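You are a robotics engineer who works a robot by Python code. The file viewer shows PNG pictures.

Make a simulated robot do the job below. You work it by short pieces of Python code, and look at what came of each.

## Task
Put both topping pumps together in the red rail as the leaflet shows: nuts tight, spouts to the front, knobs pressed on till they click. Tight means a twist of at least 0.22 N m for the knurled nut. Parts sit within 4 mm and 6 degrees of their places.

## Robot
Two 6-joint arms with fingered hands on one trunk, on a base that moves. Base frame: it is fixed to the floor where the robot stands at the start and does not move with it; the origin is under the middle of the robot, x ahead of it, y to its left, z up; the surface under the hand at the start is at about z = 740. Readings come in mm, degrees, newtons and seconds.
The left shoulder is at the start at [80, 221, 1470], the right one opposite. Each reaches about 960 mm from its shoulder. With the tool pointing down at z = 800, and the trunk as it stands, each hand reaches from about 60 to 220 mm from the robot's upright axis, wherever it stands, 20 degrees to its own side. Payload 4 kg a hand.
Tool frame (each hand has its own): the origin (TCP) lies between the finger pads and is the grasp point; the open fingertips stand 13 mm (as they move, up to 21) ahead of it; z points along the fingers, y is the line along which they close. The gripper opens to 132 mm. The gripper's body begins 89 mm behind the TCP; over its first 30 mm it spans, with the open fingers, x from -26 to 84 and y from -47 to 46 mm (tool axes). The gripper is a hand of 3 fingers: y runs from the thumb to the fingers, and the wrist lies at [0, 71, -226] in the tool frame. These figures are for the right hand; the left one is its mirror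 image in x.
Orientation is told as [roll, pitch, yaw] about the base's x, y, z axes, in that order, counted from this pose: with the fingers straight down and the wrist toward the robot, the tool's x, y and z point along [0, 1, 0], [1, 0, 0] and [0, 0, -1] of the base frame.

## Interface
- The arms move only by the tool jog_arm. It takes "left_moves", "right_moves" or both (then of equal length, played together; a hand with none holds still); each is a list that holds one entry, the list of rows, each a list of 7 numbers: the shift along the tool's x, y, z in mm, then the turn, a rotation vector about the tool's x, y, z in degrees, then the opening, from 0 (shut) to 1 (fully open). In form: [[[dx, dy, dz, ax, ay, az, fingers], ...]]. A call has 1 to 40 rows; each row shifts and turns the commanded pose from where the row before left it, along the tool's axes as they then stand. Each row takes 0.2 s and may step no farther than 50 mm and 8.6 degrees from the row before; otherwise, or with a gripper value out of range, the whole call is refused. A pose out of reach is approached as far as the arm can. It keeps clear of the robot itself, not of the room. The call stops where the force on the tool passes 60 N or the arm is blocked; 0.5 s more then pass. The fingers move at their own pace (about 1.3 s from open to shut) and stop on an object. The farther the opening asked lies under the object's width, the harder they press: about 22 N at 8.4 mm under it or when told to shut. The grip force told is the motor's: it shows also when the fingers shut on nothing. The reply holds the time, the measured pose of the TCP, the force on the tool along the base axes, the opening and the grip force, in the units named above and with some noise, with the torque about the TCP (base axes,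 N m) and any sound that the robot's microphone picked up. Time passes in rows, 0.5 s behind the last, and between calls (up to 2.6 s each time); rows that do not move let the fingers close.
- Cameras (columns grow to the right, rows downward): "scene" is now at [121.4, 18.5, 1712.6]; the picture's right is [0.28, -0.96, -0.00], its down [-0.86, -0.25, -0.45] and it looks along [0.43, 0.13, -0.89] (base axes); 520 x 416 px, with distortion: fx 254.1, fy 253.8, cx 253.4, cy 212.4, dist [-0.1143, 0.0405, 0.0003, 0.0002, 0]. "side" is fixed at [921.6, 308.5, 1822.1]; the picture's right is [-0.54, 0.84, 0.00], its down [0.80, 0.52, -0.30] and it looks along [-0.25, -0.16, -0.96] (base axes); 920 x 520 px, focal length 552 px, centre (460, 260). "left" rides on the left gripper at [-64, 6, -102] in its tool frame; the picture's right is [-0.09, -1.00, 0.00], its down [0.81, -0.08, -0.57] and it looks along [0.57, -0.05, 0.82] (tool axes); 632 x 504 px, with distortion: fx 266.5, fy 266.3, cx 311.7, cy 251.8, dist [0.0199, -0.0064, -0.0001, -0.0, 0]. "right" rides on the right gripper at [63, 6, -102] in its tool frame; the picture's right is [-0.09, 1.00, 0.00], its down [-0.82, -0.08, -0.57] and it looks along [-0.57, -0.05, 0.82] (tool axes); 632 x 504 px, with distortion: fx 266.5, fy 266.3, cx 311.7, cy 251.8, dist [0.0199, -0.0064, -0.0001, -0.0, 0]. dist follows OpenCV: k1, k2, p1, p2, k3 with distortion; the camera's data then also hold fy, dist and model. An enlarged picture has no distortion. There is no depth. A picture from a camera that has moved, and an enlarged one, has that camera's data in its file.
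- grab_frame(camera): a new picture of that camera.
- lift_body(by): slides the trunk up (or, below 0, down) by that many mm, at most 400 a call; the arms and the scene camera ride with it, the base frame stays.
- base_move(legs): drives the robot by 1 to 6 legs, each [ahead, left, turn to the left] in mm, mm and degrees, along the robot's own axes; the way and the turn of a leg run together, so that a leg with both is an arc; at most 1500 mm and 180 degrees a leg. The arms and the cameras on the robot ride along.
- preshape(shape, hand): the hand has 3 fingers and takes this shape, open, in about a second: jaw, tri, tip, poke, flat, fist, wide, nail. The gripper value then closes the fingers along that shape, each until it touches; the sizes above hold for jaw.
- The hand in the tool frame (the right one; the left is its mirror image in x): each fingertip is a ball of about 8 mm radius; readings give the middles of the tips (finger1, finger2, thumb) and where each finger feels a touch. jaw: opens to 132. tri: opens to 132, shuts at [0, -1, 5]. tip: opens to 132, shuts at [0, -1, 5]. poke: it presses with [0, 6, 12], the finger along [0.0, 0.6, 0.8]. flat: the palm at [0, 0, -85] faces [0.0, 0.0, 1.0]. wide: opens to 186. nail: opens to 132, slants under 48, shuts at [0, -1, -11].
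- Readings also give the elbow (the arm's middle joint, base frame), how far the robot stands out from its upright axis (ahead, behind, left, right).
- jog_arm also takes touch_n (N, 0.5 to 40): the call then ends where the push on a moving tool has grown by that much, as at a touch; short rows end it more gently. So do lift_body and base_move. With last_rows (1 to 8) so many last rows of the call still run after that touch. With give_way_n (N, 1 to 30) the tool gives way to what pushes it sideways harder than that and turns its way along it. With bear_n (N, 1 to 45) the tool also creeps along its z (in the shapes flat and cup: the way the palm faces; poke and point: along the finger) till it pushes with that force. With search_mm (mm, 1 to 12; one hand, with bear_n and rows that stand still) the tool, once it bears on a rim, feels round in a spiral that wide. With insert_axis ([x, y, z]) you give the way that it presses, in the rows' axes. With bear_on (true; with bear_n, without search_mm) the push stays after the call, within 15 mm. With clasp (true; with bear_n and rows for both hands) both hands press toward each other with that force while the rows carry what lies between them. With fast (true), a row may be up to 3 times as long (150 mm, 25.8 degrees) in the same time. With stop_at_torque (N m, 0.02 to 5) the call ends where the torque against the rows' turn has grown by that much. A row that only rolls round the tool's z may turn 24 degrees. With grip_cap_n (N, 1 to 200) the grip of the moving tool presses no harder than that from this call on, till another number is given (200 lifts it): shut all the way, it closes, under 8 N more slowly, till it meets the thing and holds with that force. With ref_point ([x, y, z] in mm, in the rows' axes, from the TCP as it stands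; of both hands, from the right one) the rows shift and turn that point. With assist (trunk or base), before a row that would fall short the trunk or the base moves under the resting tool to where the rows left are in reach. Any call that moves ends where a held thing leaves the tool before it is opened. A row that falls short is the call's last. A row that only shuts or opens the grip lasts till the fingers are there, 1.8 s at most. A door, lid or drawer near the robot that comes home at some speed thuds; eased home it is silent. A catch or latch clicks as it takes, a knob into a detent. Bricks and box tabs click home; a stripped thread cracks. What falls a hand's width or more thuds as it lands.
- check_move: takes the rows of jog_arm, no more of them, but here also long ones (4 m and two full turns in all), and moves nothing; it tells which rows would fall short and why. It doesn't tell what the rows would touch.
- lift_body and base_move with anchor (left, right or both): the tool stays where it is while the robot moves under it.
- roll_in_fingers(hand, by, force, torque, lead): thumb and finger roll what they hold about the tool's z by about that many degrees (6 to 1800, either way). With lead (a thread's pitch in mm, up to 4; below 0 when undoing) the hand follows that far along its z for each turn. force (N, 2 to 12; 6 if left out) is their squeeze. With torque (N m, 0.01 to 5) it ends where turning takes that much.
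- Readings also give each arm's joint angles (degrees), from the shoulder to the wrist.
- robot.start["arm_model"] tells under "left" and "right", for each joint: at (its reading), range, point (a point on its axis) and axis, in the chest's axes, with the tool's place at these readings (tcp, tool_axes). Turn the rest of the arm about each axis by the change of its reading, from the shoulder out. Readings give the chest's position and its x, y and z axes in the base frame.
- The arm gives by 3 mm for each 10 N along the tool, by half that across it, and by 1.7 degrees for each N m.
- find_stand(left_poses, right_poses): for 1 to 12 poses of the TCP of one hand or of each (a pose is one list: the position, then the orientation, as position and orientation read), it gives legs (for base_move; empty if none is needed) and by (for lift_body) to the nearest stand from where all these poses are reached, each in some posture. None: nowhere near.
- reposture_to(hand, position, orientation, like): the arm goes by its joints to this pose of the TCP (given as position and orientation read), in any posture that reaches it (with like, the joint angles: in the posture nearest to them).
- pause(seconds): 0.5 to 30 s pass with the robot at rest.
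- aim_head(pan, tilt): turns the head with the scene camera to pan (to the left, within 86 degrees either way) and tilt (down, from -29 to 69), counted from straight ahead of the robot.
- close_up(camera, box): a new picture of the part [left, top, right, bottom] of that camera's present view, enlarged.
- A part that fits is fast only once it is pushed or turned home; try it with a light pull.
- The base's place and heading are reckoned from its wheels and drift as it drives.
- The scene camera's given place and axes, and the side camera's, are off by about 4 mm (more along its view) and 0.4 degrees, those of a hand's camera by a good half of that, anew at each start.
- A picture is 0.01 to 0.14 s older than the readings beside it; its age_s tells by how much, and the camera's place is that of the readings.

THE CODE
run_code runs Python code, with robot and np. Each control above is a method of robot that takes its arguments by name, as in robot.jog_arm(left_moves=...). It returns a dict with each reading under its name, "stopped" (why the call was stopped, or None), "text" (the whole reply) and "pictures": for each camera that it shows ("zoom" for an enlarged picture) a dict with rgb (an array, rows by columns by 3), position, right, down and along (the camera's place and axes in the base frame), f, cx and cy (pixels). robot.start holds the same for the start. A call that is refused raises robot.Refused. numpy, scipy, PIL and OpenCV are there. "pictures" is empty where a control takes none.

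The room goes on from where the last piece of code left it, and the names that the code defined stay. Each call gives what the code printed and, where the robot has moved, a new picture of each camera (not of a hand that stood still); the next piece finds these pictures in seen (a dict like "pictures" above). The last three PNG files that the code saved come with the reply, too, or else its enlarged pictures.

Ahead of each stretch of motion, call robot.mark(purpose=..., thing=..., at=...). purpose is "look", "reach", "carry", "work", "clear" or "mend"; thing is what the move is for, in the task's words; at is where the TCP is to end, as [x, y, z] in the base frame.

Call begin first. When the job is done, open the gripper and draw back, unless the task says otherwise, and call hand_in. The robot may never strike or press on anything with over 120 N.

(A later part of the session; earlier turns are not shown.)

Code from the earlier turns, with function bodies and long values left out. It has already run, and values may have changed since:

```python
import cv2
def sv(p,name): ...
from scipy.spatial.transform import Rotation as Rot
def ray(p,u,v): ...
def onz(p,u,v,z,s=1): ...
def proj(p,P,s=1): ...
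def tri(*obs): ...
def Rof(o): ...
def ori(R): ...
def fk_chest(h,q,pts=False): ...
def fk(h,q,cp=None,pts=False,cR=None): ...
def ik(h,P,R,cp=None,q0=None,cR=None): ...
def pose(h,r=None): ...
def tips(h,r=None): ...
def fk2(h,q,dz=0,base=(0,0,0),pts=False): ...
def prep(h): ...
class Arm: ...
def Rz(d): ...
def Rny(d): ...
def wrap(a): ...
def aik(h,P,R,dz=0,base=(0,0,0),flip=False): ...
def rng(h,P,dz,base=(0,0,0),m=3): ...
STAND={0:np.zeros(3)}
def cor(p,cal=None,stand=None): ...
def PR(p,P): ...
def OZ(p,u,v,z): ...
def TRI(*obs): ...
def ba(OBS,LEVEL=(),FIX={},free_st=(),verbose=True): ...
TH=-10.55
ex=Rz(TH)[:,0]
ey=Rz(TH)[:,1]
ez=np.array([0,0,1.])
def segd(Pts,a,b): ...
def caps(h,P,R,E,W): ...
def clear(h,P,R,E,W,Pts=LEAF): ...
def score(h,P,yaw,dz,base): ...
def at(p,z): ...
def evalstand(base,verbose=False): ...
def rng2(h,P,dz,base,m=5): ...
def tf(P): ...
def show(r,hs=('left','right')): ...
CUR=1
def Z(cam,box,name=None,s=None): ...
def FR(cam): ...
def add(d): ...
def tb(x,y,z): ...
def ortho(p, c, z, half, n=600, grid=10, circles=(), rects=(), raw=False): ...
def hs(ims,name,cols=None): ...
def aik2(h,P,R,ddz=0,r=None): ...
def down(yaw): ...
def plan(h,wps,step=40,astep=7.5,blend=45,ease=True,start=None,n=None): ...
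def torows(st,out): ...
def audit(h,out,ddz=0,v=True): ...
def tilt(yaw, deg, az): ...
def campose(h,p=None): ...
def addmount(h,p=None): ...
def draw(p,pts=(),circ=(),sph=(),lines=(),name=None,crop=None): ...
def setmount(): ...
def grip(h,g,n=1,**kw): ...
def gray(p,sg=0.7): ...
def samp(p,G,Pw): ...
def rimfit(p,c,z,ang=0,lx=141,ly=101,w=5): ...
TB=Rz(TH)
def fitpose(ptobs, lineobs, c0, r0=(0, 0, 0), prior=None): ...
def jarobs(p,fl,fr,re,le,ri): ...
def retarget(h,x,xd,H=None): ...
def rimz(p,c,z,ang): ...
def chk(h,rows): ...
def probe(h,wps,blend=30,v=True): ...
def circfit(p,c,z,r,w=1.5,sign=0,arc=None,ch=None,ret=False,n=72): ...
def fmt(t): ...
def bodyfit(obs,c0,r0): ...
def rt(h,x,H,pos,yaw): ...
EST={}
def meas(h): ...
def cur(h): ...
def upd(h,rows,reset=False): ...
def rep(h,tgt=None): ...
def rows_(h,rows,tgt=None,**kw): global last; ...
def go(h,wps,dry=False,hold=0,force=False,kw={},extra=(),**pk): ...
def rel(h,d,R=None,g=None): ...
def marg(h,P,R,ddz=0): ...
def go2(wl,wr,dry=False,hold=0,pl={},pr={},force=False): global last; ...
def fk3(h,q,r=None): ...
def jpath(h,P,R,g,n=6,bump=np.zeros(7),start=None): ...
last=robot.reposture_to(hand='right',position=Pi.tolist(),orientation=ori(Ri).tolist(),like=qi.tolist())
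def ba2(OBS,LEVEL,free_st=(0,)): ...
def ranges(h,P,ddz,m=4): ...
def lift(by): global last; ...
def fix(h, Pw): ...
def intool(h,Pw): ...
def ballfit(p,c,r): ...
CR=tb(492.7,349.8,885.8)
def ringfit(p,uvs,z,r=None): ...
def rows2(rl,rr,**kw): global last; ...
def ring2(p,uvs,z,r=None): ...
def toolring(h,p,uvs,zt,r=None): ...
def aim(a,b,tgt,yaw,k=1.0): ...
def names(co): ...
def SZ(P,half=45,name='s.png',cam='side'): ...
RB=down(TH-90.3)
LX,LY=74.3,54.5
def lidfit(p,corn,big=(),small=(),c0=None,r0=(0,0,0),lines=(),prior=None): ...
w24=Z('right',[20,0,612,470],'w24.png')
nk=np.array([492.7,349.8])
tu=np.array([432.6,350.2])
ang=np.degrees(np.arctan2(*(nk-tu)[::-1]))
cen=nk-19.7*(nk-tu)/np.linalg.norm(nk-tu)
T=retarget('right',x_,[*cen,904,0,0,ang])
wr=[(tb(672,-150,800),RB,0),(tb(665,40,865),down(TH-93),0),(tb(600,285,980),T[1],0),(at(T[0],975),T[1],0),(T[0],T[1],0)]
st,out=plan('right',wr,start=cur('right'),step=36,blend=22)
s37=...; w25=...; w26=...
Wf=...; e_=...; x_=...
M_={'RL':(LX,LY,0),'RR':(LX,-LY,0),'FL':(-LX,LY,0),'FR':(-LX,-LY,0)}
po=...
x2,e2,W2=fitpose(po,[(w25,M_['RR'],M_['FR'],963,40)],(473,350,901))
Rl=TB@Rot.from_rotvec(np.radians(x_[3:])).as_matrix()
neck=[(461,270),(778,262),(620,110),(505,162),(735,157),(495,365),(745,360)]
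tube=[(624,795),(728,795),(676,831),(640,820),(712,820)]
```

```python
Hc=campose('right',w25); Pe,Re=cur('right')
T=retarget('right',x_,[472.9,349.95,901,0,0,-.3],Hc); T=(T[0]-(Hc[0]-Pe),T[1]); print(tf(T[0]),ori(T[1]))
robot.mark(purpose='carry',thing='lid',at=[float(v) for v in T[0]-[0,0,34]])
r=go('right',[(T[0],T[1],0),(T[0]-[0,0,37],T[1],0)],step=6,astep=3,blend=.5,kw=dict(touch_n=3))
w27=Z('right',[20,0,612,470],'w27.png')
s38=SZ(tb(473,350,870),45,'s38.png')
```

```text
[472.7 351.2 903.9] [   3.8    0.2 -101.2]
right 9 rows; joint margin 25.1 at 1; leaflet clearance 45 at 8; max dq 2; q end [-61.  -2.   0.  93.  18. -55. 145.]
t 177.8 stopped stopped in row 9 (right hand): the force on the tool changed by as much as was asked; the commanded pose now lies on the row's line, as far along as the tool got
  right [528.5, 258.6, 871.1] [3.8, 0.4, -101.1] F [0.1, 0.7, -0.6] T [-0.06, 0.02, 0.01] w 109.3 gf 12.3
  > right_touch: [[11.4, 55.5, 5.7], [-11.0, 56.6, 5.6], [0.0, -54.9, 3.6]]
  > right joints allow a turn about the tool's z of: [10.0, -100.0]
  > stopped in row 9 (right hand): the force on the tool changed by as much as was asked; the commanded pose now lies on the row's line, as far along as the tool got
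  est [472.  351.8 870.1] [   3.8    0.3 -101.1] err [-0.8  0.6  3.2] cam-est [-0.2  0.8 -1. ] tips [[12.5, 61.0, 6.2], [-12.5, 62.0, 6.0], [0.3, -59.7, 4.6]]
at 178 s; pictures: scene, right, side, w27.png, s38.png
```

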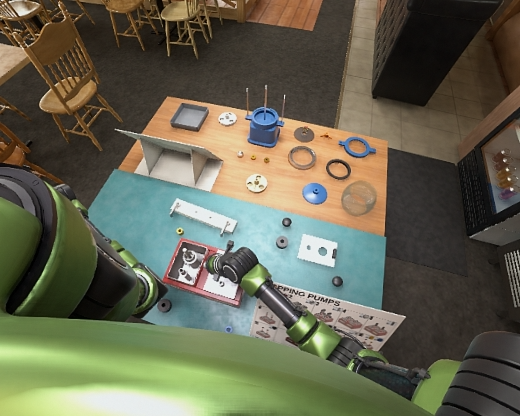

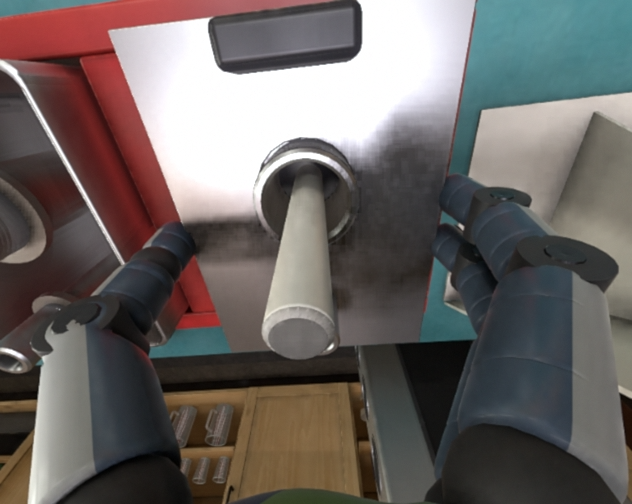

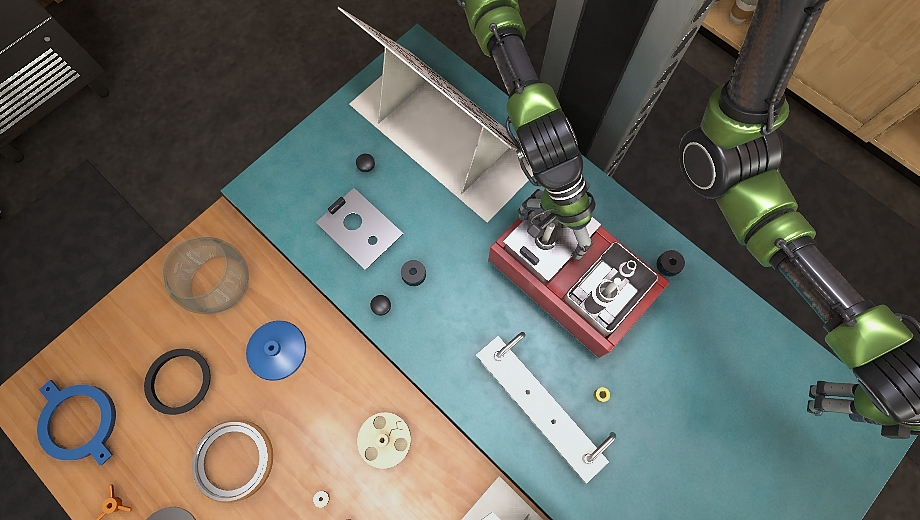

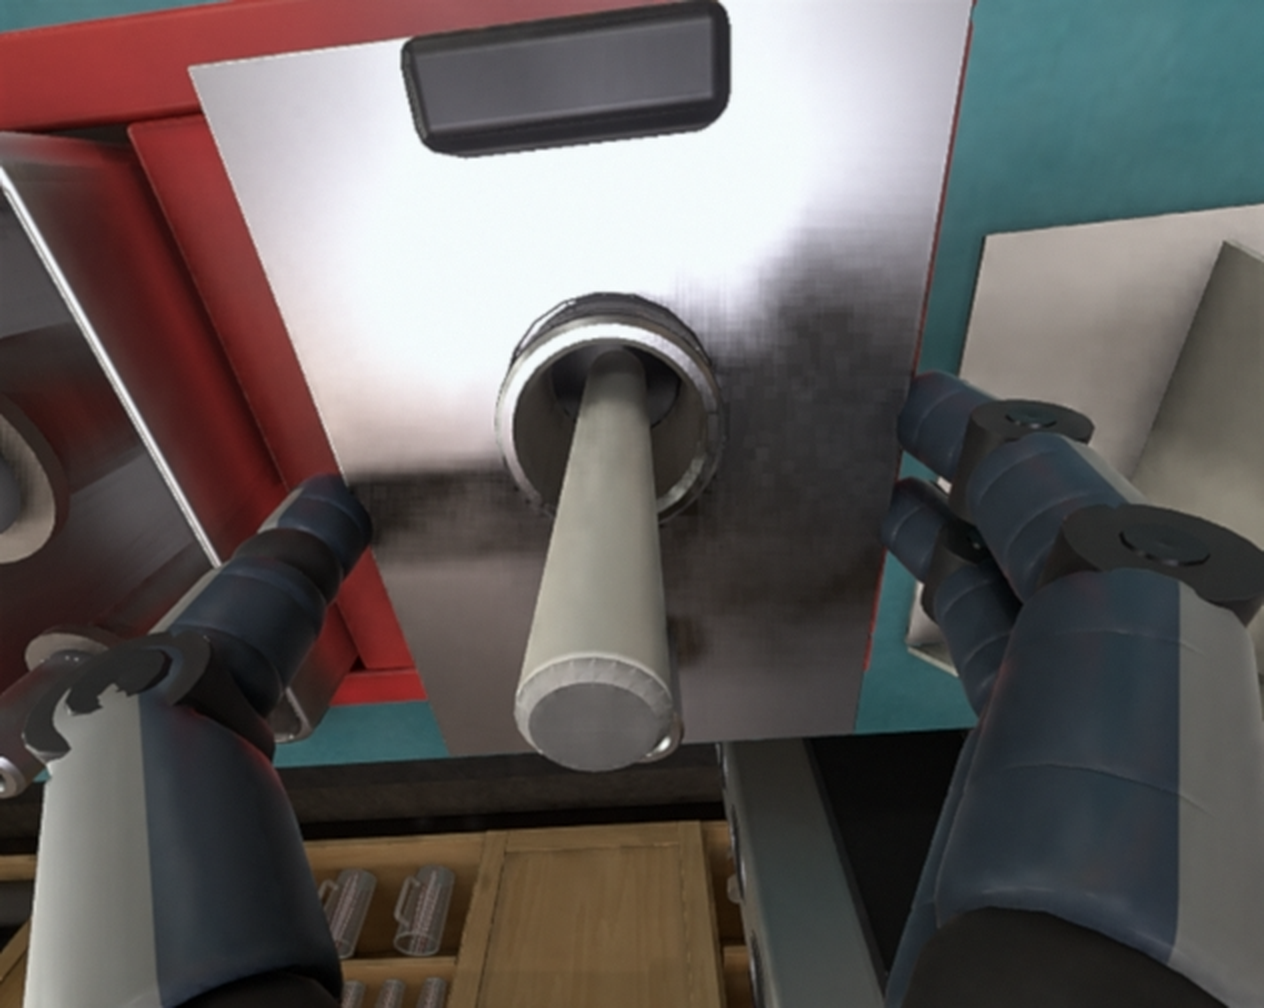

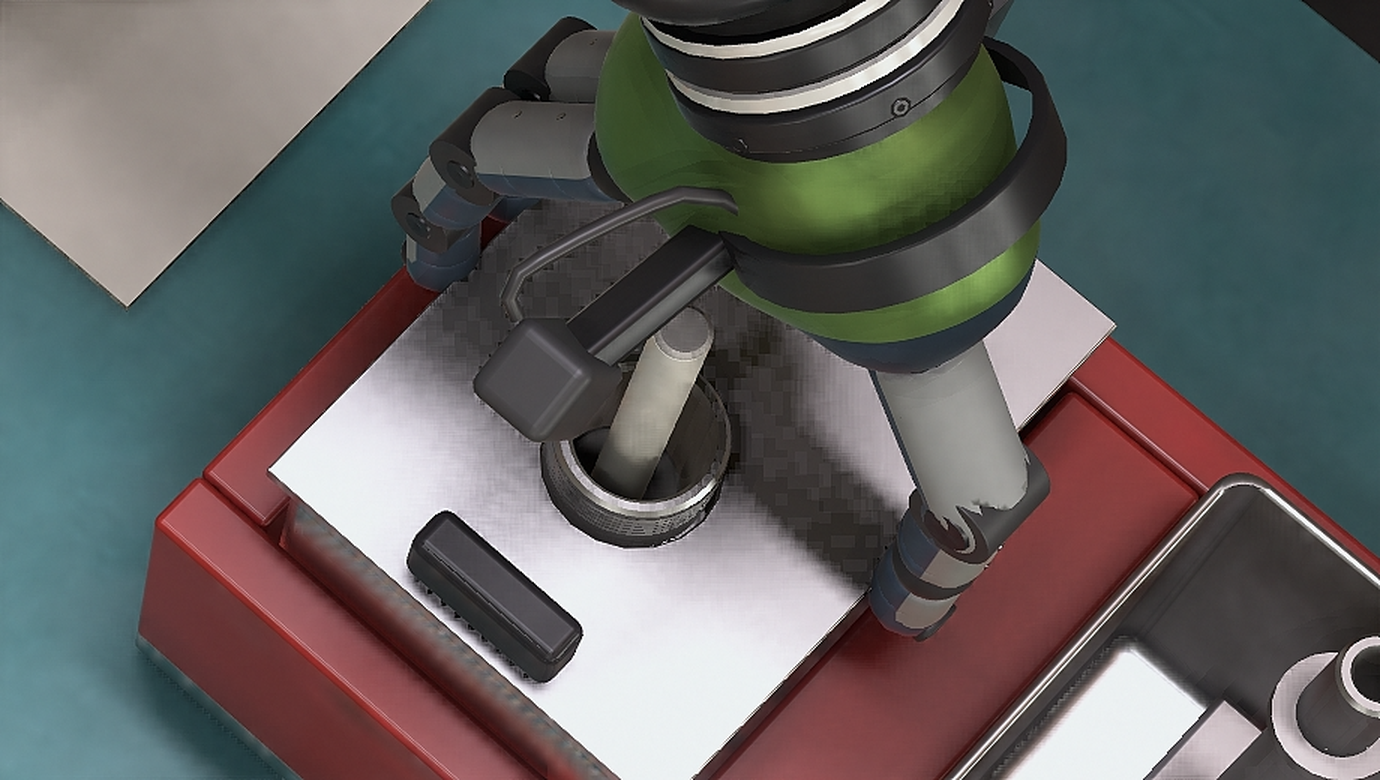

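```python
def fake(dx,dy,dz,r=None):
    r=dict(last if r is None else r); r['chest position']=list(np.array(r['chest position'])+dx*ex+dy*ey+dz*ez); return r
def pathm(h,wps,s,n=40):
    st,out=plan(h,wps[1:],start=wps[0][:2],n=n,blend=22,ease=False); r_=fake(*s); ms=[];cs=[];qs=[]
    for P,R,g in [wps[0]]+out:
        q,m,E,W=aik2(h,P,R,0,r_); ms.append(m); cs.append(clear(h,P,R,E,W)); qs.append(q)
    qs=np.array(qs); return round(min(ms),1),int(np.argmin(ms)),round(min(cs)),int(np.argmin(cs)),round(np.abs(np.diff(qs,axis=0)).max()),qs[0].round(),qs[-1].round()
wA_=[(tb(693.4,36.6,752),down(TH-180.5),0),(tb(693.4,40,800),down(TH-178),0),(tb(680,150,880),down(TH-140),0),(tb(600,380,975),down(TH-100),0),(tb(474,494,975),down(TH-90),0),(tb(474,494,868),down(TH-90),0)]
for dy in (110,140,170,200):
    for dz in (0,30,60,85):
        print(dy,dz,pathm('right',wA_,(0,dy,dz)))
```

```text
110 0 (np.float64(0.3), 0, 2, 0, 5, array([  5.,  -1.,   0.,  72.,   6., -31., 172.]), array([-61.,   4.,   0.,  87.,  22., -56., 145.]))
110 30 (np.float64(1.6), 0, 19, 0, 6, array([  5.,   2.,   0.,  64.,   7., -25., 170.]), array([-61.,   4.,   0.,  81.,  23., -51., 143.]))
110 60 (np.float64(4.2), 0, 36, 0, 7, array([  5.,   5.,   0.,  53.,   9., -19., 168.]), array([-61.,   6.,   0.,  75.,  25., -47., 140.]))
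110 85 (np.float64(6.9), 2, 53, 0, 9, array([  5.,  10.,   0.,  42.,  15., -12., 162.]), array([-61.,   7.,   0.,  68.,  27., -42., 137.]))
140 0 (np.float64(9.1), 0, 3, 0, 5, array([ 10.,  -0.,   0.,  71.,  12., -32., 163.]), array([-59.,  -0.,   0.,  92.,  23., -58., 143.]))
140 30 (np.float64(11.4), 2, 19, 0, 6, array([ 10.,   2.,   0.,  63.,  14., -26., 160.]), array([-59.,   0.,   0.,  86.,  24., -53., 140.]))
140 60 (np.float64(14.2), 2, 38, 0, 7, array([ 10.,   6.,   0.,  52.,  19., -20., 155.]), array([-59.,   1.,   0.,  80.,  26., -48., 137.]))
140 85 (np.float64(7.4), 0, 55, 0, 9, array([ 10.,  10.,   0.,  41.,  28., -13., 145.]), array([-59.,   3.,   0.,  74.,  28., -44., 135.]))
170 0 (np.float64(16.7), 2, 5, 0, 5, array([ 15.,   1.,   0.,  70.,  17., -33., 155.]), array([-57.,  -4.,   0.,  96.,  24., -59., 140.]))
170 30 (np.float64(19.3), 2, 22, 0, 6, array([ 15.,   3.,   0.,  62.,  20., -27., 151.]), array([-57.,  -4.,   0.,  90.,  26., -54., 138.]))
170 60 (np.float64(13.4), 0, 40, 0, 7, array([ 15.,   7.,   0.,  51.,  27., -21., 144.]), array([-57.,  -3.,   0.,  84.,  27., -50., 135.]))
170 85 (np.float64(6.3), 0, 58, 0, 10, array([ 15.,  12.,   0.,  38.,  40., -14., 130.]), array([-57.,  -1.,   0.,  78.,  29., -46., 132.]))
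200 0 (np.float64(23.2), 2, 6, 0, 5, array([ 19.,   2.,   0.,  69.,  22., -34., 147.]), array([-54.,  -8.,   0., 100.,  26., -60., 137.]))
200 30 (np.float64(20.3), 0, 24, 0, 6, array([ 19.,   5.,   0.,  60.,  26., -29., 142.]), array([-54.,  -7.,   0.,  94.,  27., -56., 135.]))
200 60 (np.float64(11.9), 0, 43, 0, 8, array([ 19.,   9.,   0.,  48.,  34., -22., 134.]), array([-54.,  -6.,   0.,  88.,  29., -51., 132.]))
200 85 (np.float64(4.8), 0, 61, 1, 12, array([ 19.,  14.,   0.,  35.,  49., -16., 118.]), array([-54.,  -5.,   0.,  82.,  31., -47., 129.]))
at 178 s; pictures: none, as the robot has not moved
```

```python
def rng(h,P,s,m=5,cm=15):
    r_=fake(*s); ok=[]
    for y in range(-190,200,5):
        R=down(TH+y); q,mm,E,W=aik2(h,tb(*P),R,0,r_)
        if mm>=m and clear(h,tb(*P),R,E,W)>cm: ok.append(y)
    out=[]
    for y in ok:
        if out and y-out[-1][1]==5: out[-1][1]=y
        else: out.append([y,y])
    return str(out).replace(' ','')
tg={'right':[('nutR',(685,187,755)),('CR nut',(493,350,885)),('CR hi',(493,350,975)),('CL nut',(493,494,885)),('CL hi',(493,494,975)),('knobL',(776,190,757)),('knobR',(581,-57,757)),('blue',(303,294,753)),('spR',(695,428,780)),('tuR',(433,350,910))],
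    'left':[('nutL',(313,553,755)),('CL nut',(493,494,885)),('CL hi',(493,494,975)),('CR hi',(493,350,975)),('blue',(303,294,753)),('yellow',(612,615,753)),('spR',(695,428,780)),('spL',(721,661,780)),('tuR',(433,350,910)),('tuL',(433,494,910))]}
for s in ((0,160,55),(0,160,0)):
    print(s)
    for h in tg:
        for nm,P_ in tg[h]: print('  ',h,nm,rng(h,P_,s))
```

```text
(0, 160, 55)
   right nutR [[-190,-175],[-165,-85],[105,185],[195,195]]
   right CR nut [[-190,-140],[-125,-15],[110,195]]
   right CR hi [[-190,-145],[-120,-40],[135,195]]
   right CL nut [[-190,-130],[-110,10],[110,195]]
   right CL hi [[-190,-130],[-105,-20],[140,195]]
   right knobL []
   right knobR [[-100,-55],[-10,80]]
   right blue [[-130,-100],[-90,155]]
   right spR []
   right tuR [[-190,-135],[-115,-15],[130,195]]
   left nutL [[-130,125]]
   left CL nut [[-190,-80],[50,155],[170,195]]
   left CL hi [[-190,-105],[70,155],[170,195]]
   left CR hi [[-190,-130],[40,125],[145,195]]
   left blue [[-190,90],[100,195]]
   left yellow [[-190,-175],[-165,185],[195,195]]
   left spR [[-190,-105],[70,155],[170,195]]
   left spL [[-190,-175],[-160,-90],[115,185]]
   left tuR [[-190,-125],[20,115],[135,195]]
   left tuL [[-190,-95],[50,150],[165,195]]
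(0, 160, 0)
   right nutR [[-120,-5],[25,130]]
   right CR nut [[-190,-145],[-120,-30],[125,195]]
   right CR hi [[-190,-145],[-120,-50],[145,195]]
   right CL nut [[-190,-130],[-110,-10],[130,195]]
   right CL hi [[-190,-135],[-105,-30],[150,195]]
   right knobL [[-190,-180],[-165,-105],[120,180],[195,195]]
   right knobR [[-65,35]]
   right blue [[-130,-105],[-90,65],[100,155]]
   right spR [[-190,-150],[-135,-70],[145,195]]
   right tuR [[-190,-135],[-115,-30],[140,195]]
   left nutL [[-130,125]]
   left CL nut [[-190,-95],[65,155],[170,195]]
   left CL hi [[-185,-115],[80,150],[175,195]]
   left CR hi [[-190,-140],[55,125],[150,195]]
   left blue [[-190,-110],[-60,85],[100,195]]
   left yellow [[-190,-180],[-160,180]]
   left spR [[-190,155],[170,195]]
   left spL [[-190,-175],[-160,-35],[60,185]]
   left tuR [[-190,-140],[30,115],[135,195]]
   left tuL [[-190,-110],[65,150],[165,195]]
at 178 s; pictures: none, as the robot has not moved
```

```python
def rowto(A,B,g):
    return list(map(float,np.r_[A[1].T@(B[0]-A[0]),Rot.from_matrix(A[1].T@B[1]).as_rotvec(degrees=True),g]))
def emu(wl,s,wr=None):
    wr=wr or [(tb(474,350,990),down(TH-90)),(tb(680,100,930),down(TH-90)),(tb(660,-100,880),down(TH-90))]
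    sh=s[0]*ex+s[1]*ey+s[2]*ez
    rr=[];A=cur('right')
    for B in wr: rr.append(rowto(A,B,0)); A=B
    rl=[[0,0,0,0,0,0,.3]]*len(rr); A=cur('left')
    for B in wl: B=(B[0]-sh,B[1]); rl.append(rowto(A,B,.3)); A=B
    rr+=[[0,0,0,0,0,0,0]]*(len(rl)-len(rr))
    t=robot.check_move(left_moves=[rl],right_moves=[rr])['text']
    return t.split('\n')[0][:170]
s=(0,160,55)
for y in (-120,-90,-60,-30,0):
    print('nut',y,emu([(tb(450,800,950),down(TH-70)),(tb(330,620,900),down(TH+y)),(tb(313,553,850),down(TH+y)),(tb(313,553,755),down(TH+y))],s))
for y in (-180,-150,-120,-90,-60,-30,0,40):
    print('blue',y,emu([(tb(480,700,1000),down(TH-110)),(tb(380,450,990),down(TH+(y-110)/2)),(tb(303,294,900),down(TH+y)),(tb(303,294,753),down(TH+y))],s))
```

```text
nut -120 left hand would fall short: row 5, 6, 7 (row 5: the arm would meet the robot's body; short by 193.0 mm and 44.0 degrees; another posture of the arm reaches the last pose;
nut -90 left hand would fall short: row 5, 6, 7 (row 5: the arm would meet the robot's body; short by 188.0 mm and 17.0 degrees; another posture of the arm reaches the last pose;
nut -60 left hand would fall short: row 5, 6, 7 (row 5: the arm would meet the robot's body; short by 182.0 mm and 8.0 degrees; another posture of the arm reaches the last pose; 
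nut -30 left hand would fall short: row 5, 6, 7 (row 5: the arm would meet the robot's body; short by 173.0 mm and 31.0 degrees; another posture of the arm reaches the last pose;
nut 0 left hand would fall short: row 5, 6, 7 (row 5: the arm would meet the robot's body; short by 158.0 mm and 50.0 degrees; another posture of the arm reaches the last pose;
blue -180 left hand would fall short: row 4, 5, 6, 7 (row 4: the arm would meet the robot's body; short by 69.0 mm and 9.0 degrees; another posture of the arm reaches the last pose
blue -150 left hand would fall short: row 4, 5, 6, 7 (row 4: the arm would meet the robot's body; short by 69.0 mm and 9.0 degrees; another posture of the arm reaches the last pose
blue -120 left hand would fall short: row 4, 5, 6, 7 (row 4: the arm would meet the robot's body; short by 69.0 mm and 9.0 degrees; another posture of the arm reaches the last pose
blue -90 left hand would fall short: row 4, 5, 6, 7 (row 4: the arm would meet the robot's body; short by 69.0 mm and 9.0 degrees; another posture of the arm reaches the last pose
blue -60 left hand would fall short: row 4, 5, 6, 7 (row 4: the arm would meet the robot's body; short by 69.0 mm and 9.0 degrees; another posture of the arm reaches the last pose
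blue -30 left hand would fall short: row 4, 5, 6, 7 (row 4: the arm would meet the robot's body; short by 69.0 mm and 9.0 degrees; another posture of the arm reaches the last pose
blue 0 left hand would fall short: row 4, 5, 6, 7 (row 4: the arm would meet the robot's body; short by 69.0 mm and 9.0 degrees; another posture of the arm reaches the last pose
blue 40 left hand would fall short: row 4, 5, 6, 7 (row 4: the arm would meet the robot's body; short by 69.0 mm and 9.0 degrees; another posture of the arm reaches the last pose
at 178 s; pictures: scene, side
```

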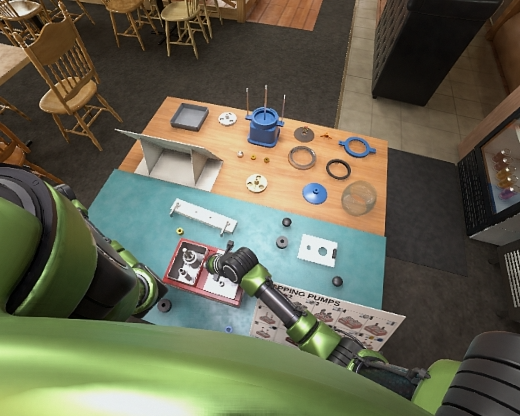

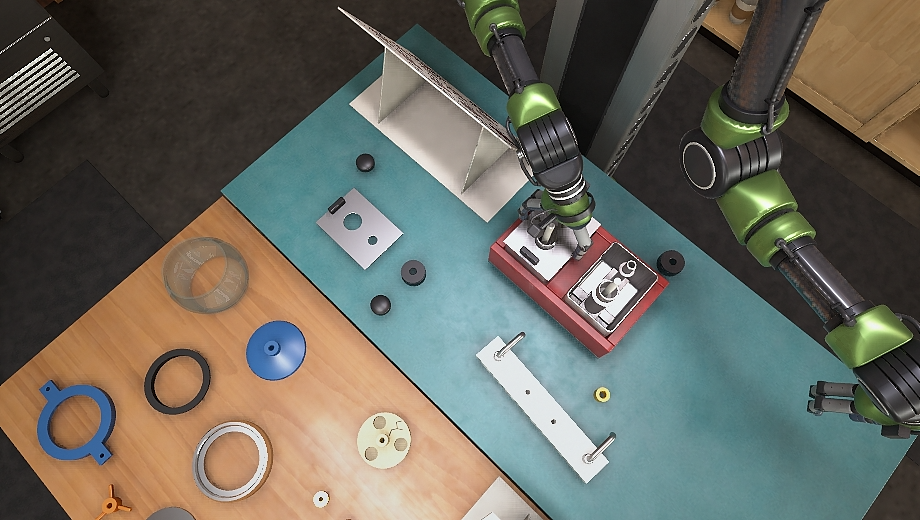

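```python
def emu(wl,s,wr=None):
    wr=wr or [(tb(474,350,990),down(TH-90)),(tb(680,100,930),down(TH-90)),(tb(660,-100,880),down(TH-90))]
    sh=s[0]*ex+s[1]*ey+s[2]*ez
    rr=[];A=cur('right')
    for B in wr: rr.append(rowto(A,B,0)); A=B
    rl=[[0,0,0,0,0,0,.3]]*len(rr); A=cur('left')
    for B in [(tb(600,680,950)+sh,down(TH-95))]+wl: B=(B[0]-sh,B[1]); rl.append(rowto(A,B,.3)); A=B
    rr+=[[0,0,0,0,0,0,0]]*(len(rl)-len(rr))
    t=robot.check_move(left_moves=[rl],right_moves=[rr])['text']
    return t.split('\n')[0][:130]
for s in ((0,160,55),(-40,160,55)):
  print(s)
  for y in (-120,-90,-60,-30,0):
    print('nut',y,emu([(tb(500,520,990),down(TH-110)),(tb(400,540,900),down(TH+(y-110)/2)),(tb(330,553,830),down(TH+y)),(tb(313,553,755),down(TH+y))],s))
  for y in (-180,-150,-120,-90,-60,-30,0,40):
    print('blue',y,emu([(tb(500,520,990),down(TH-120)),(tb(380,400,950),down(TH+min(-110,y))),(tb(310,310,860),down(TH+(y-120)/2)),(tb(303,294,753),down(TH+y))],s))
```

```text
(0, 160, 55)
nut -120 every row is in reach
nut -90 every row is in reach
nut -60 every row is in reach
nut -30 every row is in reach
nut 0 left hand would fall short: row 6, 7 (row 6: joint 5 at its end (1 is at the shoulder); short by 28.0 mm and 12.0 degrees; another
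blue -180 every row is in reach
blue -150 every row is in reach
blue -120 left hand would fall short: row 6, 7 (row 6: joint 5 at its end (1 is at the shoulder); short by 33.0 mm and 0.0 degrees; another 
blue -90 left hand would fall short: row 6, 7, 8 (row 6: joint 5 at its end (1 is at the shoulder); short by 59.0 mm and 3.0 degrees; anoth
blue -60 left hand would fall short: row 6, 7, 8 (row 6: joint 5 at its end (1 is at the shoulder); short by 59.0 mm and 3.0 degrees; anoth
blue -30 left hand would fall short: row 6, 7, 8 (row 6: joint 5 at its end (1 is at the shoulder); short by 59.0 mm and 3.0 degrees; anoth
blue 0 left hand would fall short: row 6, 7, 8 (row 6: joint 5 at its end (1 is at the shoulder); short by 59.0 mm and 3.0 degrees; anoth
blue 40 left hand would fall short: row 6, 7, 8 (row 6: joint 5 at its end (1 is at the shoulder); short by 59.0 mm and 3.0 degrees; anoth
(-40, 160, 55)
nut -120 every row is in reach
nut -90 every row is in reach
nut -60 every row is in reach
nut -30 every row is in reach
nut 0 left hand would fall short: row 6, 7 (row 6: joint 5 at its end (1 is at the shoulder); short by 29.0 mm and 12.0 degrees; the las
blue -180 every row is in reach
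blue -150 every row is in reach
blue -120 every row is in reach
blue -90 left hand would fall short: row 6, 7, 8 (row 6: joint 5 at its end (1 is at the shoulder); short by 33.0 mm and 2.0 degrees; anoth
blue -60 left hand would fall short: row 6, 7, 8 (row 6: joint 5 at its end (1 is at the shoulder); short by 33.0 mm and 2.0 degrees; anoth
blue -30 left hand would fall short: row 6, 7, 8 (row 6: joint 5 at its end (1 is at the shoulder); short by 33.0 mm and 2.0 degrees; anoth
blue 0 left hand would fall short: row 6, 7, 8 (row 6: joint 5 at its end (1 is at the shoulder); short by 33.0 mm and 2.0 degrees; anoth
blue 40 left hand would fall short: row 6, 7, 8 (row 6: joint 5 at its end (1 is at the shoulder); short by 33.0 mm and 2.0 degrees; anoth
at 178 s; pictures: scene, side
```

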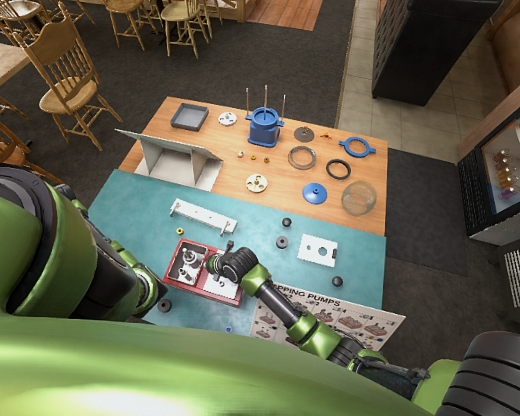

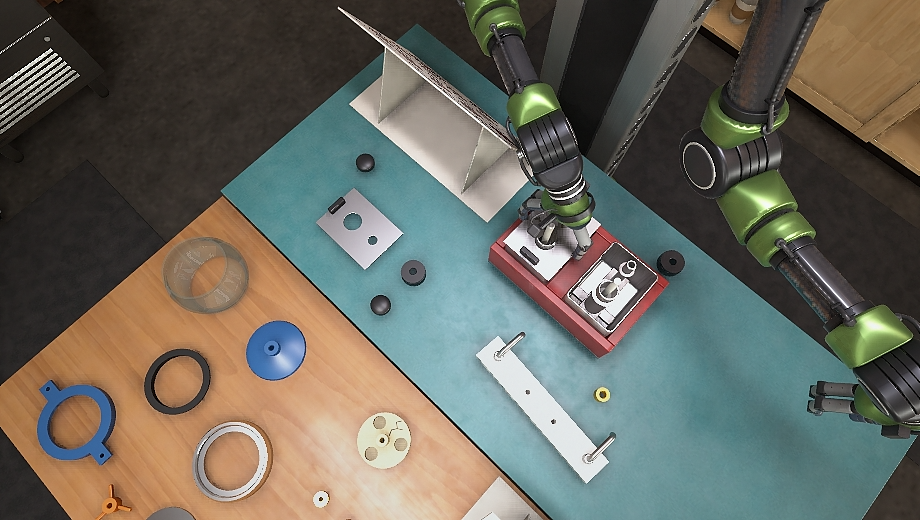

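```python
for dy in (0,40,80,120,160):
    r_=fake(0,dy,55)
    q,m,E,W=aik2('left',tb(430,860,1015),down(TH-65),0,r_); q2,m2,E2,W2=aik2('right',tb(693,37,830),down(TH-150),0,r_)
    print(dy,q.round(),round(m),q2.round(),round(m2),round(clear('right',tb(693,37,830),down(TH-150),E2,W2)))
ps=FR('side'); 
print('table corners',tf(OZ(dict(ps,s=1),418,24,740)),tf(OZ(dict(ps,s=1),919,425,740)),tf(OZ(dict(ps,s=1),640,200,740)))
print('cabinet foot',tf(OZ(dict(ps,s=1),720,40,0)),tf(OZ(dict(ps,s=1),900,180,0)))
print(last['text'][-420:])
print(STAND,CUR)
sC=Z('side',[500,0,800,230],'sC.png')
```

```text
0 [  66.    9.    0.   96.  -30.  -78. -131.] 37 [ -7.  -1.   0.  76.  23. -40. 144.] 28 66
40 [  63.    3.    0.  103.  -31.  -80. -130.] 35 [ -1.  -1.   0.  77.  28. -43. 136.] 36 66
80 [  60.   -2.    0.  109.  -32.  -82. -128.] 33 [  6.  -1.   0.  76.  32. -46. 128.] 37 66
120 [  57.   -7.    0.  114.  -33.  -84. -125.] 31 [ 12.   0.   0.  75.  35. -49. 121.] 36 67
160 [  53.  -12.    0.  119.  -35.  -86. -122.] 28 [ 18.   2.   0.  73.  37. -52. 114.] 33 69
table corners [ 236.7 -242.8  740. ] [ 244.5 1085.   740. ] [237.5 421.7 740. ]
cabinet foot [-945.7  196.5    0. ] [-888.3 1027.     0. ]
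 [-751.0, 89.0]
robot x, y, heading: [224.5, 135.5, -10.5]
stands out: [355.0, 290.0, 750.0, 316.0]
chest position: [230.2, 138.8, 1498.7]
chest axes: [[0.9832, -0.1823, -0.0011], [0.1823, 0.9832, -0.0017], [0.0014, 0.0015, 1.0]]
head pan, tilt: [16.1, 62.5]
stopped in row 9 (right hand): the force on the tool changed by as much as was asked; the commanded pose now lies on the row's line, as far along as the tool got
{0: array([-0.7, -1.1, -0.1]), 1: array([0., 0., 0.])} 1
at 178 s; pictures: sC.png
```

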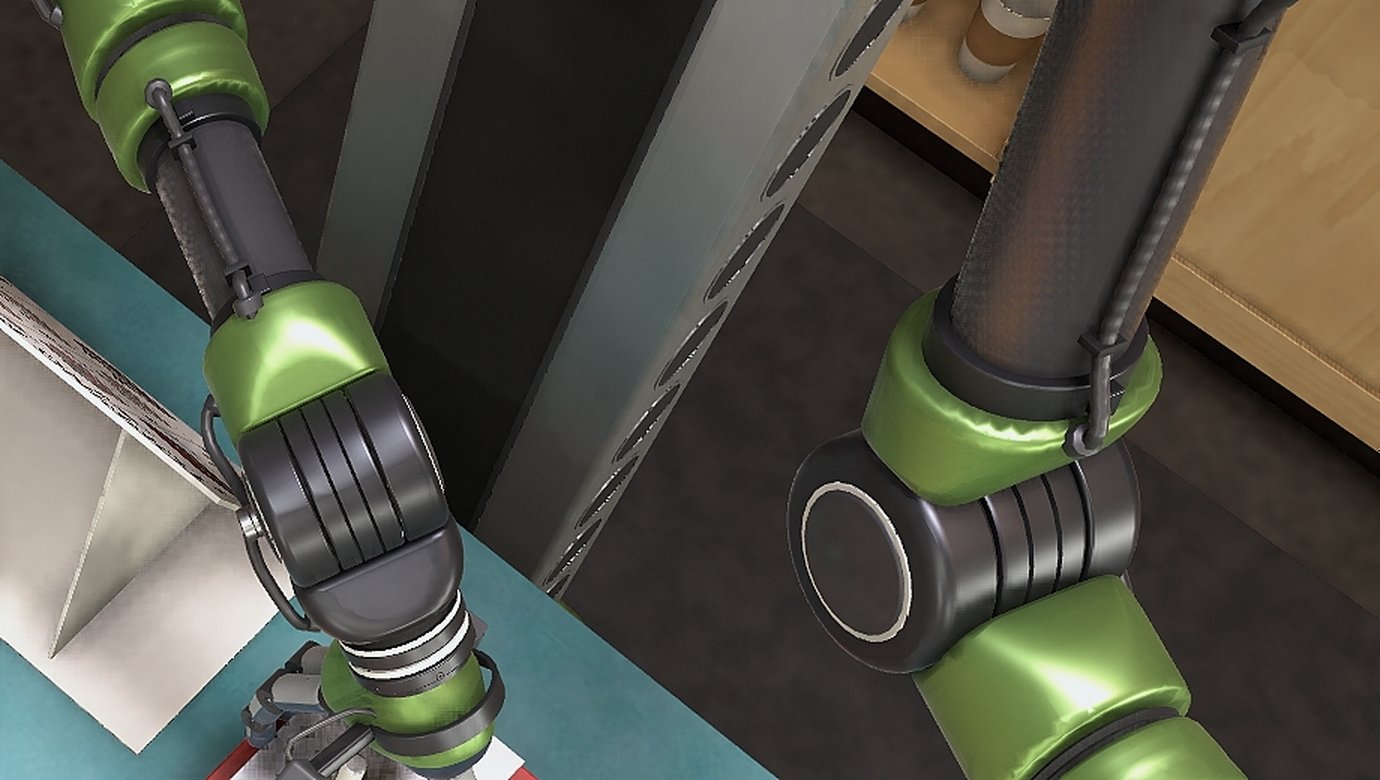

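```python
okl=probe('left',[(tb(430,700,960),down(TH-65),.3)])
robot.mark(purpose='clear',thing='lid',at=[float(v) for v in cur('right')[0]+[0,0,55]])
grip('right',.93)
lift(55)
Pa,Ra=cur('right')
wp=[(at(Pa,980),Ra,.93),(tb(610,270,960),down(TH-100),.93),(tb(690,70,860),down(TH-140),.95),(tb(693,37,830),down(TH-150),.96)]
if go('right',wp,dry=True,step=45,blend=25):
    robot.mark(purpose='reach',thing='second lid',at=[float(v) for v in tb(693,37,753)])
    go('right',wp,step=45,blend=25)
    s39=SZ(tb(473,350,870),45,'s39.png')
```

```text
margin 28.2 clear 204 True  
t 178.9 stopped None
  right [528.5, 258.3, 871.2] [3.8, 0.4, -101.1] F [0.0, 0.6, 0.8] T [0.01, -0.03, -0.01] w 124.3 gf 0.0
  > right joints allow a turn about the tool's z of: [10.0, -100.0]
  est [472.  351.7 870.2] [   3.8    0.4 -101.1]  cam-est [-0.2  0.6 -0.9] tips [[11.8, 68.8, 6.0], [-11.9, 69.8, 5.9], [0.0, -69.6, 4.9]]
t 180.2 stopped None
  left [578.8, 766.1, 1016.8] [0.0, -0.1, -75.7] F [-0.2, 0.7, -0.1] T [-0.02, 0.0, 0.0] w 38.3 gf 0.1
  right [529.5, 258.4, 924.2] [3.8, 0.4, -101.1] F [0.7, -0.3, 0.1] T [0.03, 0.0, 0.03] w 124.4 gf 0.1
left [ 429.5  859.4 1016. ] [ 0.5 -0.3 55.5]
right [472.8 351.8 924.5] [ 1.1  0.2 54. ]
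right 13 rows; joint margin 25.6 at 0; leaflet clearance 65 at 12; max dq 7; q end [ -7.  -1.   0.  77.  23. -40. 144.]
right 13 rows; joint margin 25.6 at 0; leaflet clearance 65 at 12; max dq 7; q end [ -7.  -1.   0.  77.  23. -40. 144.]
t 183.2 stopped None
  right [687.7, -91.2, 832.4] [0.1, 0.1, -160.4] F [0.2, 0.5, 0.5] T [0.03, 0.0, -0.01] w 126.0 gf 0.0
  > right joints allow a turn about the tool's z of: [10.0, -330.0]
  est [692.6  37.  830.9] [   0.     0.1 -160.5] err [-0.4 -0.   0.9] cam-est [-0.5  0.7 -0.7] tips [[12.3, 70.1, 5.1], [-12.2, 70.4, 5.6], [-0.5, -71.5, 3.9]]
at 183 s; pictures: scene, right, left, side, s39.png
```

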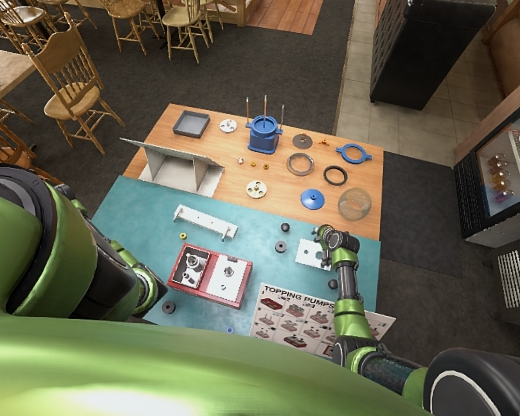

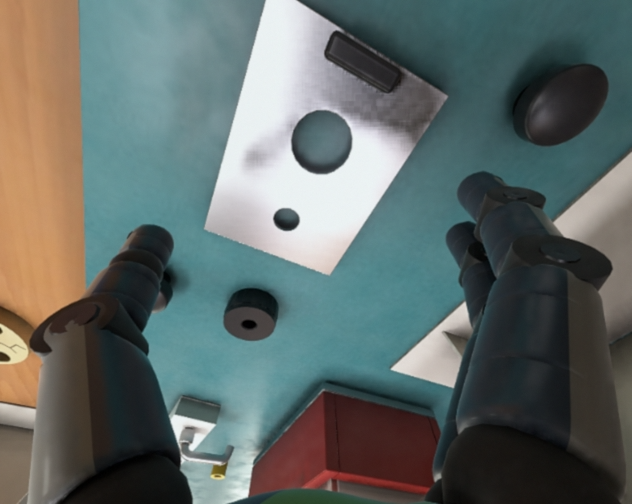

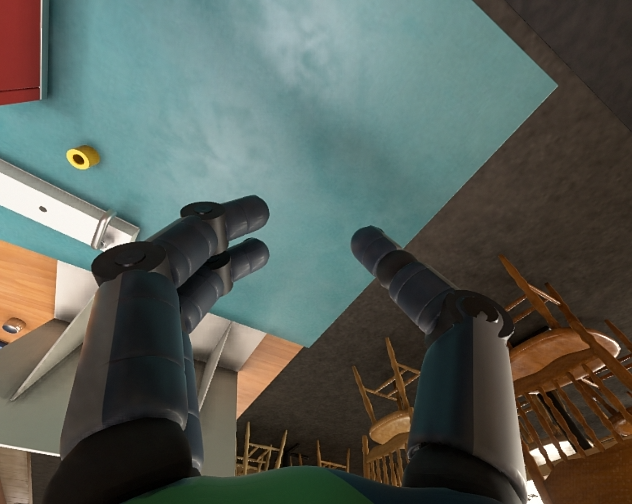

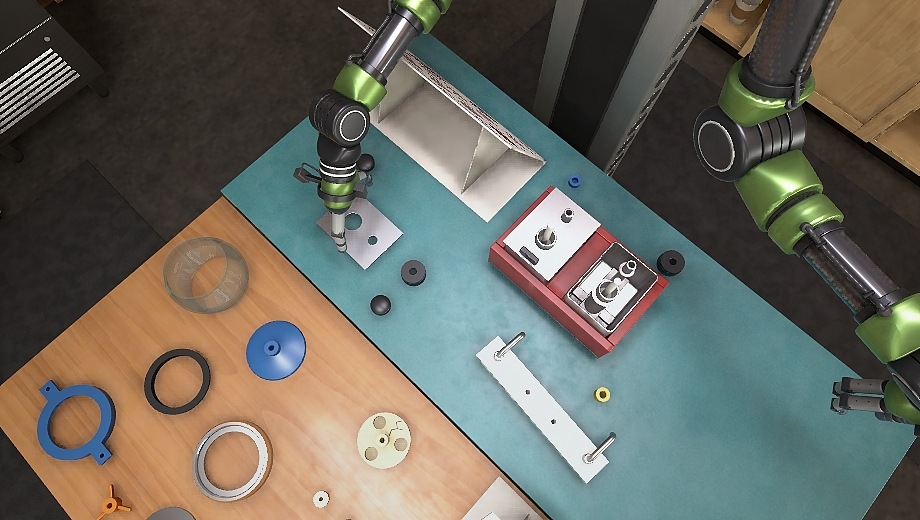

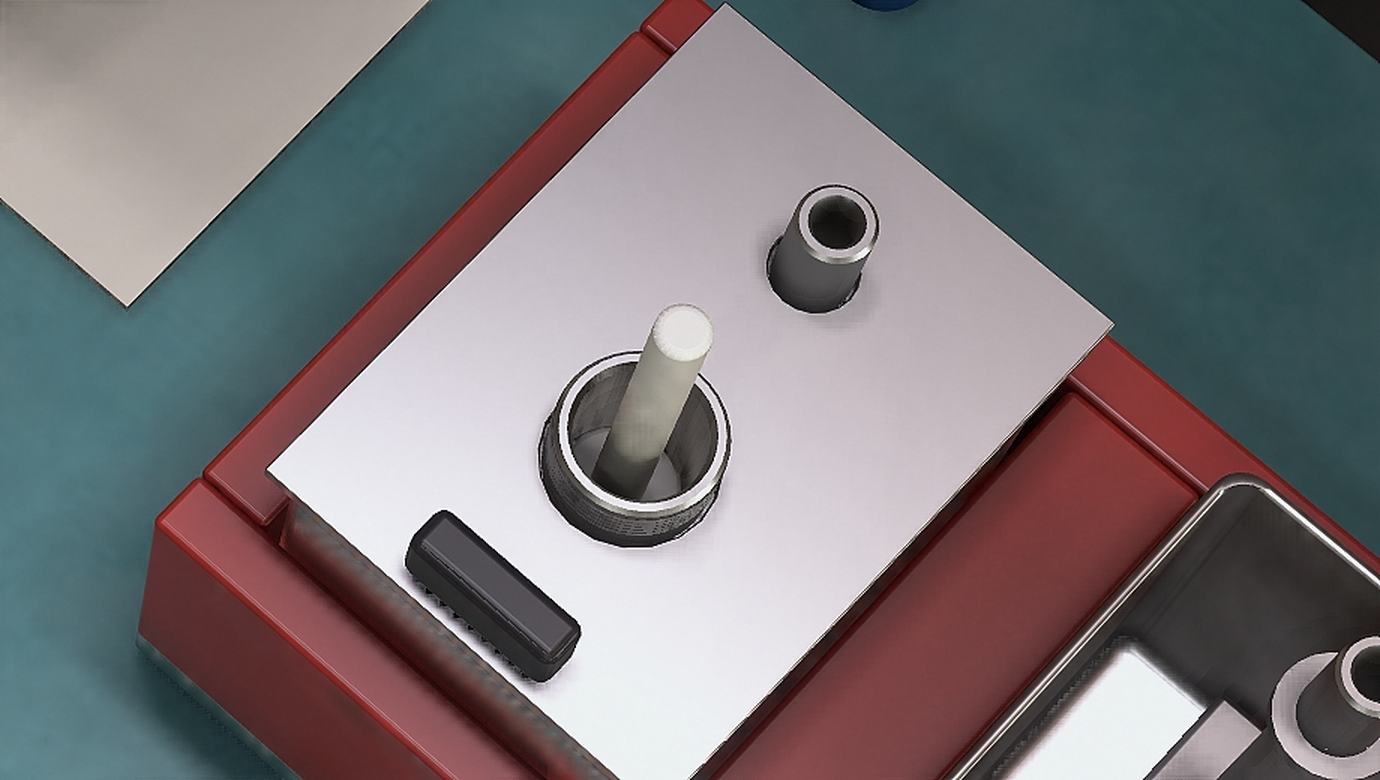

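```python
wA1=Z('right',[180,0,480,350],'wA1.png'); sc1=dict(FR('scene'),cam='scene',stand=CUR,s=1); lf1=dict(FR('left'),cam='left',stand=CUR,s=1); rt1=dict(FR('right'),cam='right',stand=CUR,s=1)
robot.mark(purpose='reach',thing='second lid',at=[float(v) for v in tb(693,37,753)])
last=robot.base_move(legs=[[0,160,0]],anchor='both'); print(last['text'])
for h in('left','right'): EST[h]=meas(h); print(h,tf(EST[h][0]),ori(EST[h][1]))
```

```text
t: 187.2
left_position: [582.3, 766.4, 1016.8]
left_orientation: [0.0, 0.0, -76.0]
left_force: [-0.5, -0.2, -0.4]
left_torque: [-0.04, -0.03, -0.03]
left_grip_width: 38.3
left_gripper_force: 0.2
left_shape: jaw
left_fingertips: [[-12.4, 27.7, 5.3], [11.7, 27.1, 4.5], [-0.2, -29.0, 4.2]]
left_joint angles: [53.0, -12.0, 0.0, 119.1, -34.6, -86.1, -122.4]
left_elbow: [346.4, 469.6, 1176.4]
right_position: [684.3, -92.1, 831.3]
right_orientation: [0.3, 0.2, -160.7]
right_force: [0.1, -0.9, -0.6]
right_torque: [0.04, 0.02, 0.0]
right_grip_width: 126.0
right_gripper_force: 0.1
right_shape: jaw
right_fingertips: [[12.3, 70.1, 5.1], [-12.2, 70.4, 5.6], [-0.5, -71.5, 3.9]]
right_joint angles: [18.3, 1.2, 0.0, 74.4, 37.2, -52.6, 114.6]
right_elbow: [335.7, 40.4, 1176.5]
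trunk travel left (down, up): [-806.0, 34.0]
robot x, y, heading: [258.1, 296.2, -10.7]
stands out: [569.0, 290.0, 589.0, 401.0]
chest position: [258.8, 294.8, 1551.9]
chest axes: [[0.9826, -0.1858, -0.0014], [0.1858, 0.9826, 0.0001], [0.0013, -0.0003, 1.0]]
head pan, tilt: [16.1, 62.5]
left [ 431.3  859.8 1017. ] [  0.    0.1 -76. ]
right [690.1  35.6 831.5] [   0.2    0.2 -160.7]
at 187 s; pictures: scene, side, wA1.png
```

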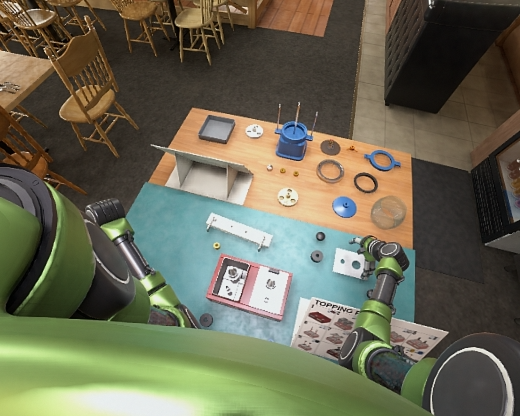

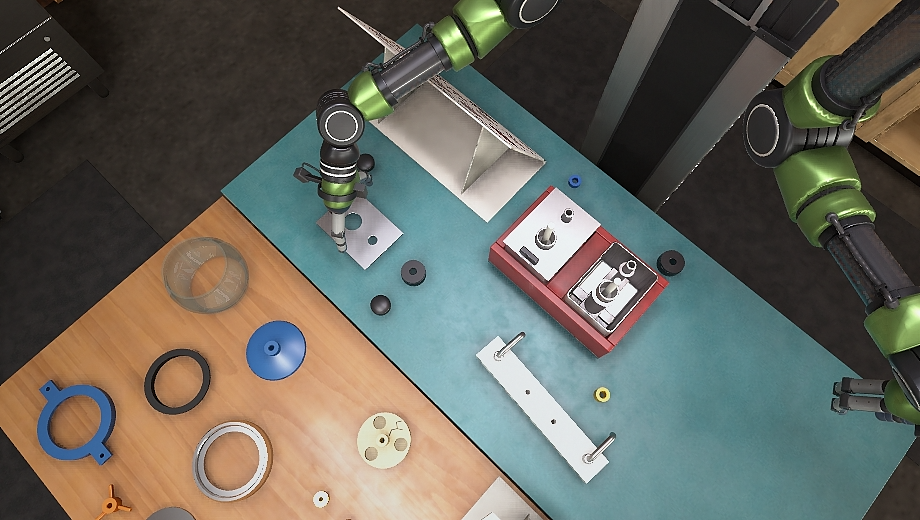

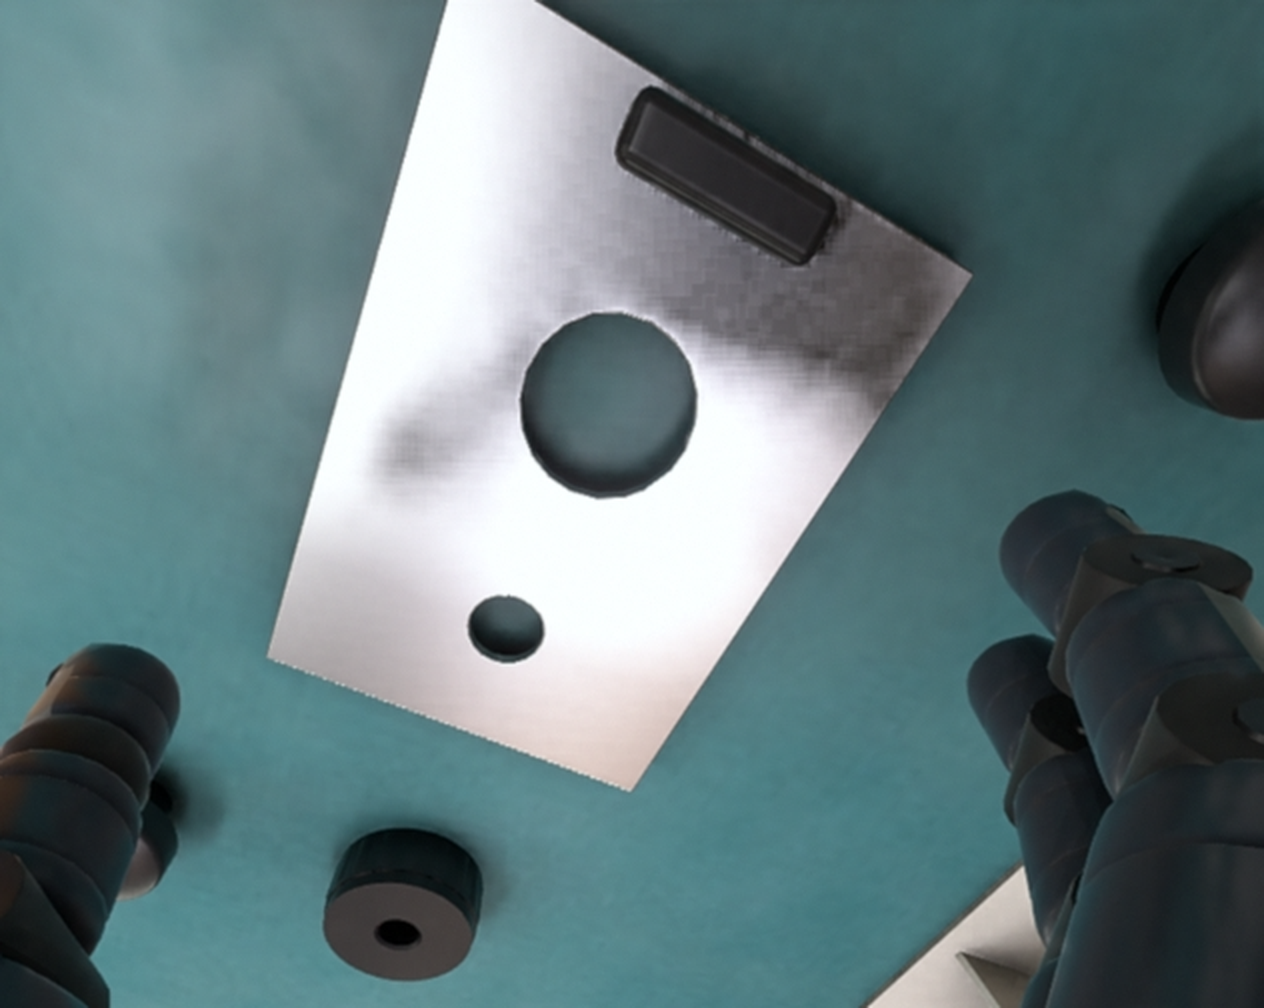

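```python
STAND[2]=np.zeros(3); CUR=2
sc2=dict(FR('scene'),cam='scene',stand=CUR,s=1); lf2=dict(FR('left'),cam='left',stand=CUR,s=1); rt2=dict(FR('right'),cam='right',stand=CUR,s=1)
def shiftof(p1,p2,c,z,half,n=300):
    A,k=ortho(p1,c,z,half,n,raw=True); B,k=ortho(p2,c,z,half,n,raw=True)
    g=lambda I:cv2.GaussianBlur((I[...,0].astype(np.float32)),(0,0),2)
    Wm=np.eye(2,3,dtype=np.float32)
    cc,Wm=cv2.findTransformECC(g(A),g(B),Wm,cv2.MOTION_TRANSLATION,(3,200,1e-6))
    return np.array([-Wm[1,2]*k,-Wm[0,2]*k]),round(cc,3)
obs=[]
for nm,p1,p2,c,z,hf in (('lid',rt1,rt2,(693,45),751.5,55),('lidc',rt1,rt2,(640,110),751.5,25),('nut',rt1,rt2,(685,187),764,35),('yel',lf1,lf2,(612,615),758,30),('rack',lf1,lf2,(720,600),765,45),('sc lid',sc1,sc2,(474,350),867,70),('sc disc',sc1,sc2,(950,390),750,70),('sc yel',sc1,sc2,(612,615),758,40)):
    try: d_,cc=shiftof(p1,p2,c,z,hf); print(nm,d_,cc)
    except Exception as e: print(nm,'fail')
```

```text
lid [-1.4 -0.5] 0.994
lidc [-1.7  0.1] 0.999
nut [-1.4  0.7] 0.998
yel [ 1.6 -2.4] 0.996
rack [ 2.  -2.8] 0.997
sc lid [-1.1 -1.6] 0.796
sc disc [-0.5 -1. ] 0.894
sc yel [-0.5 -1.4] 0.879
at 187 s; pictures: none, as the robot has not moved
```

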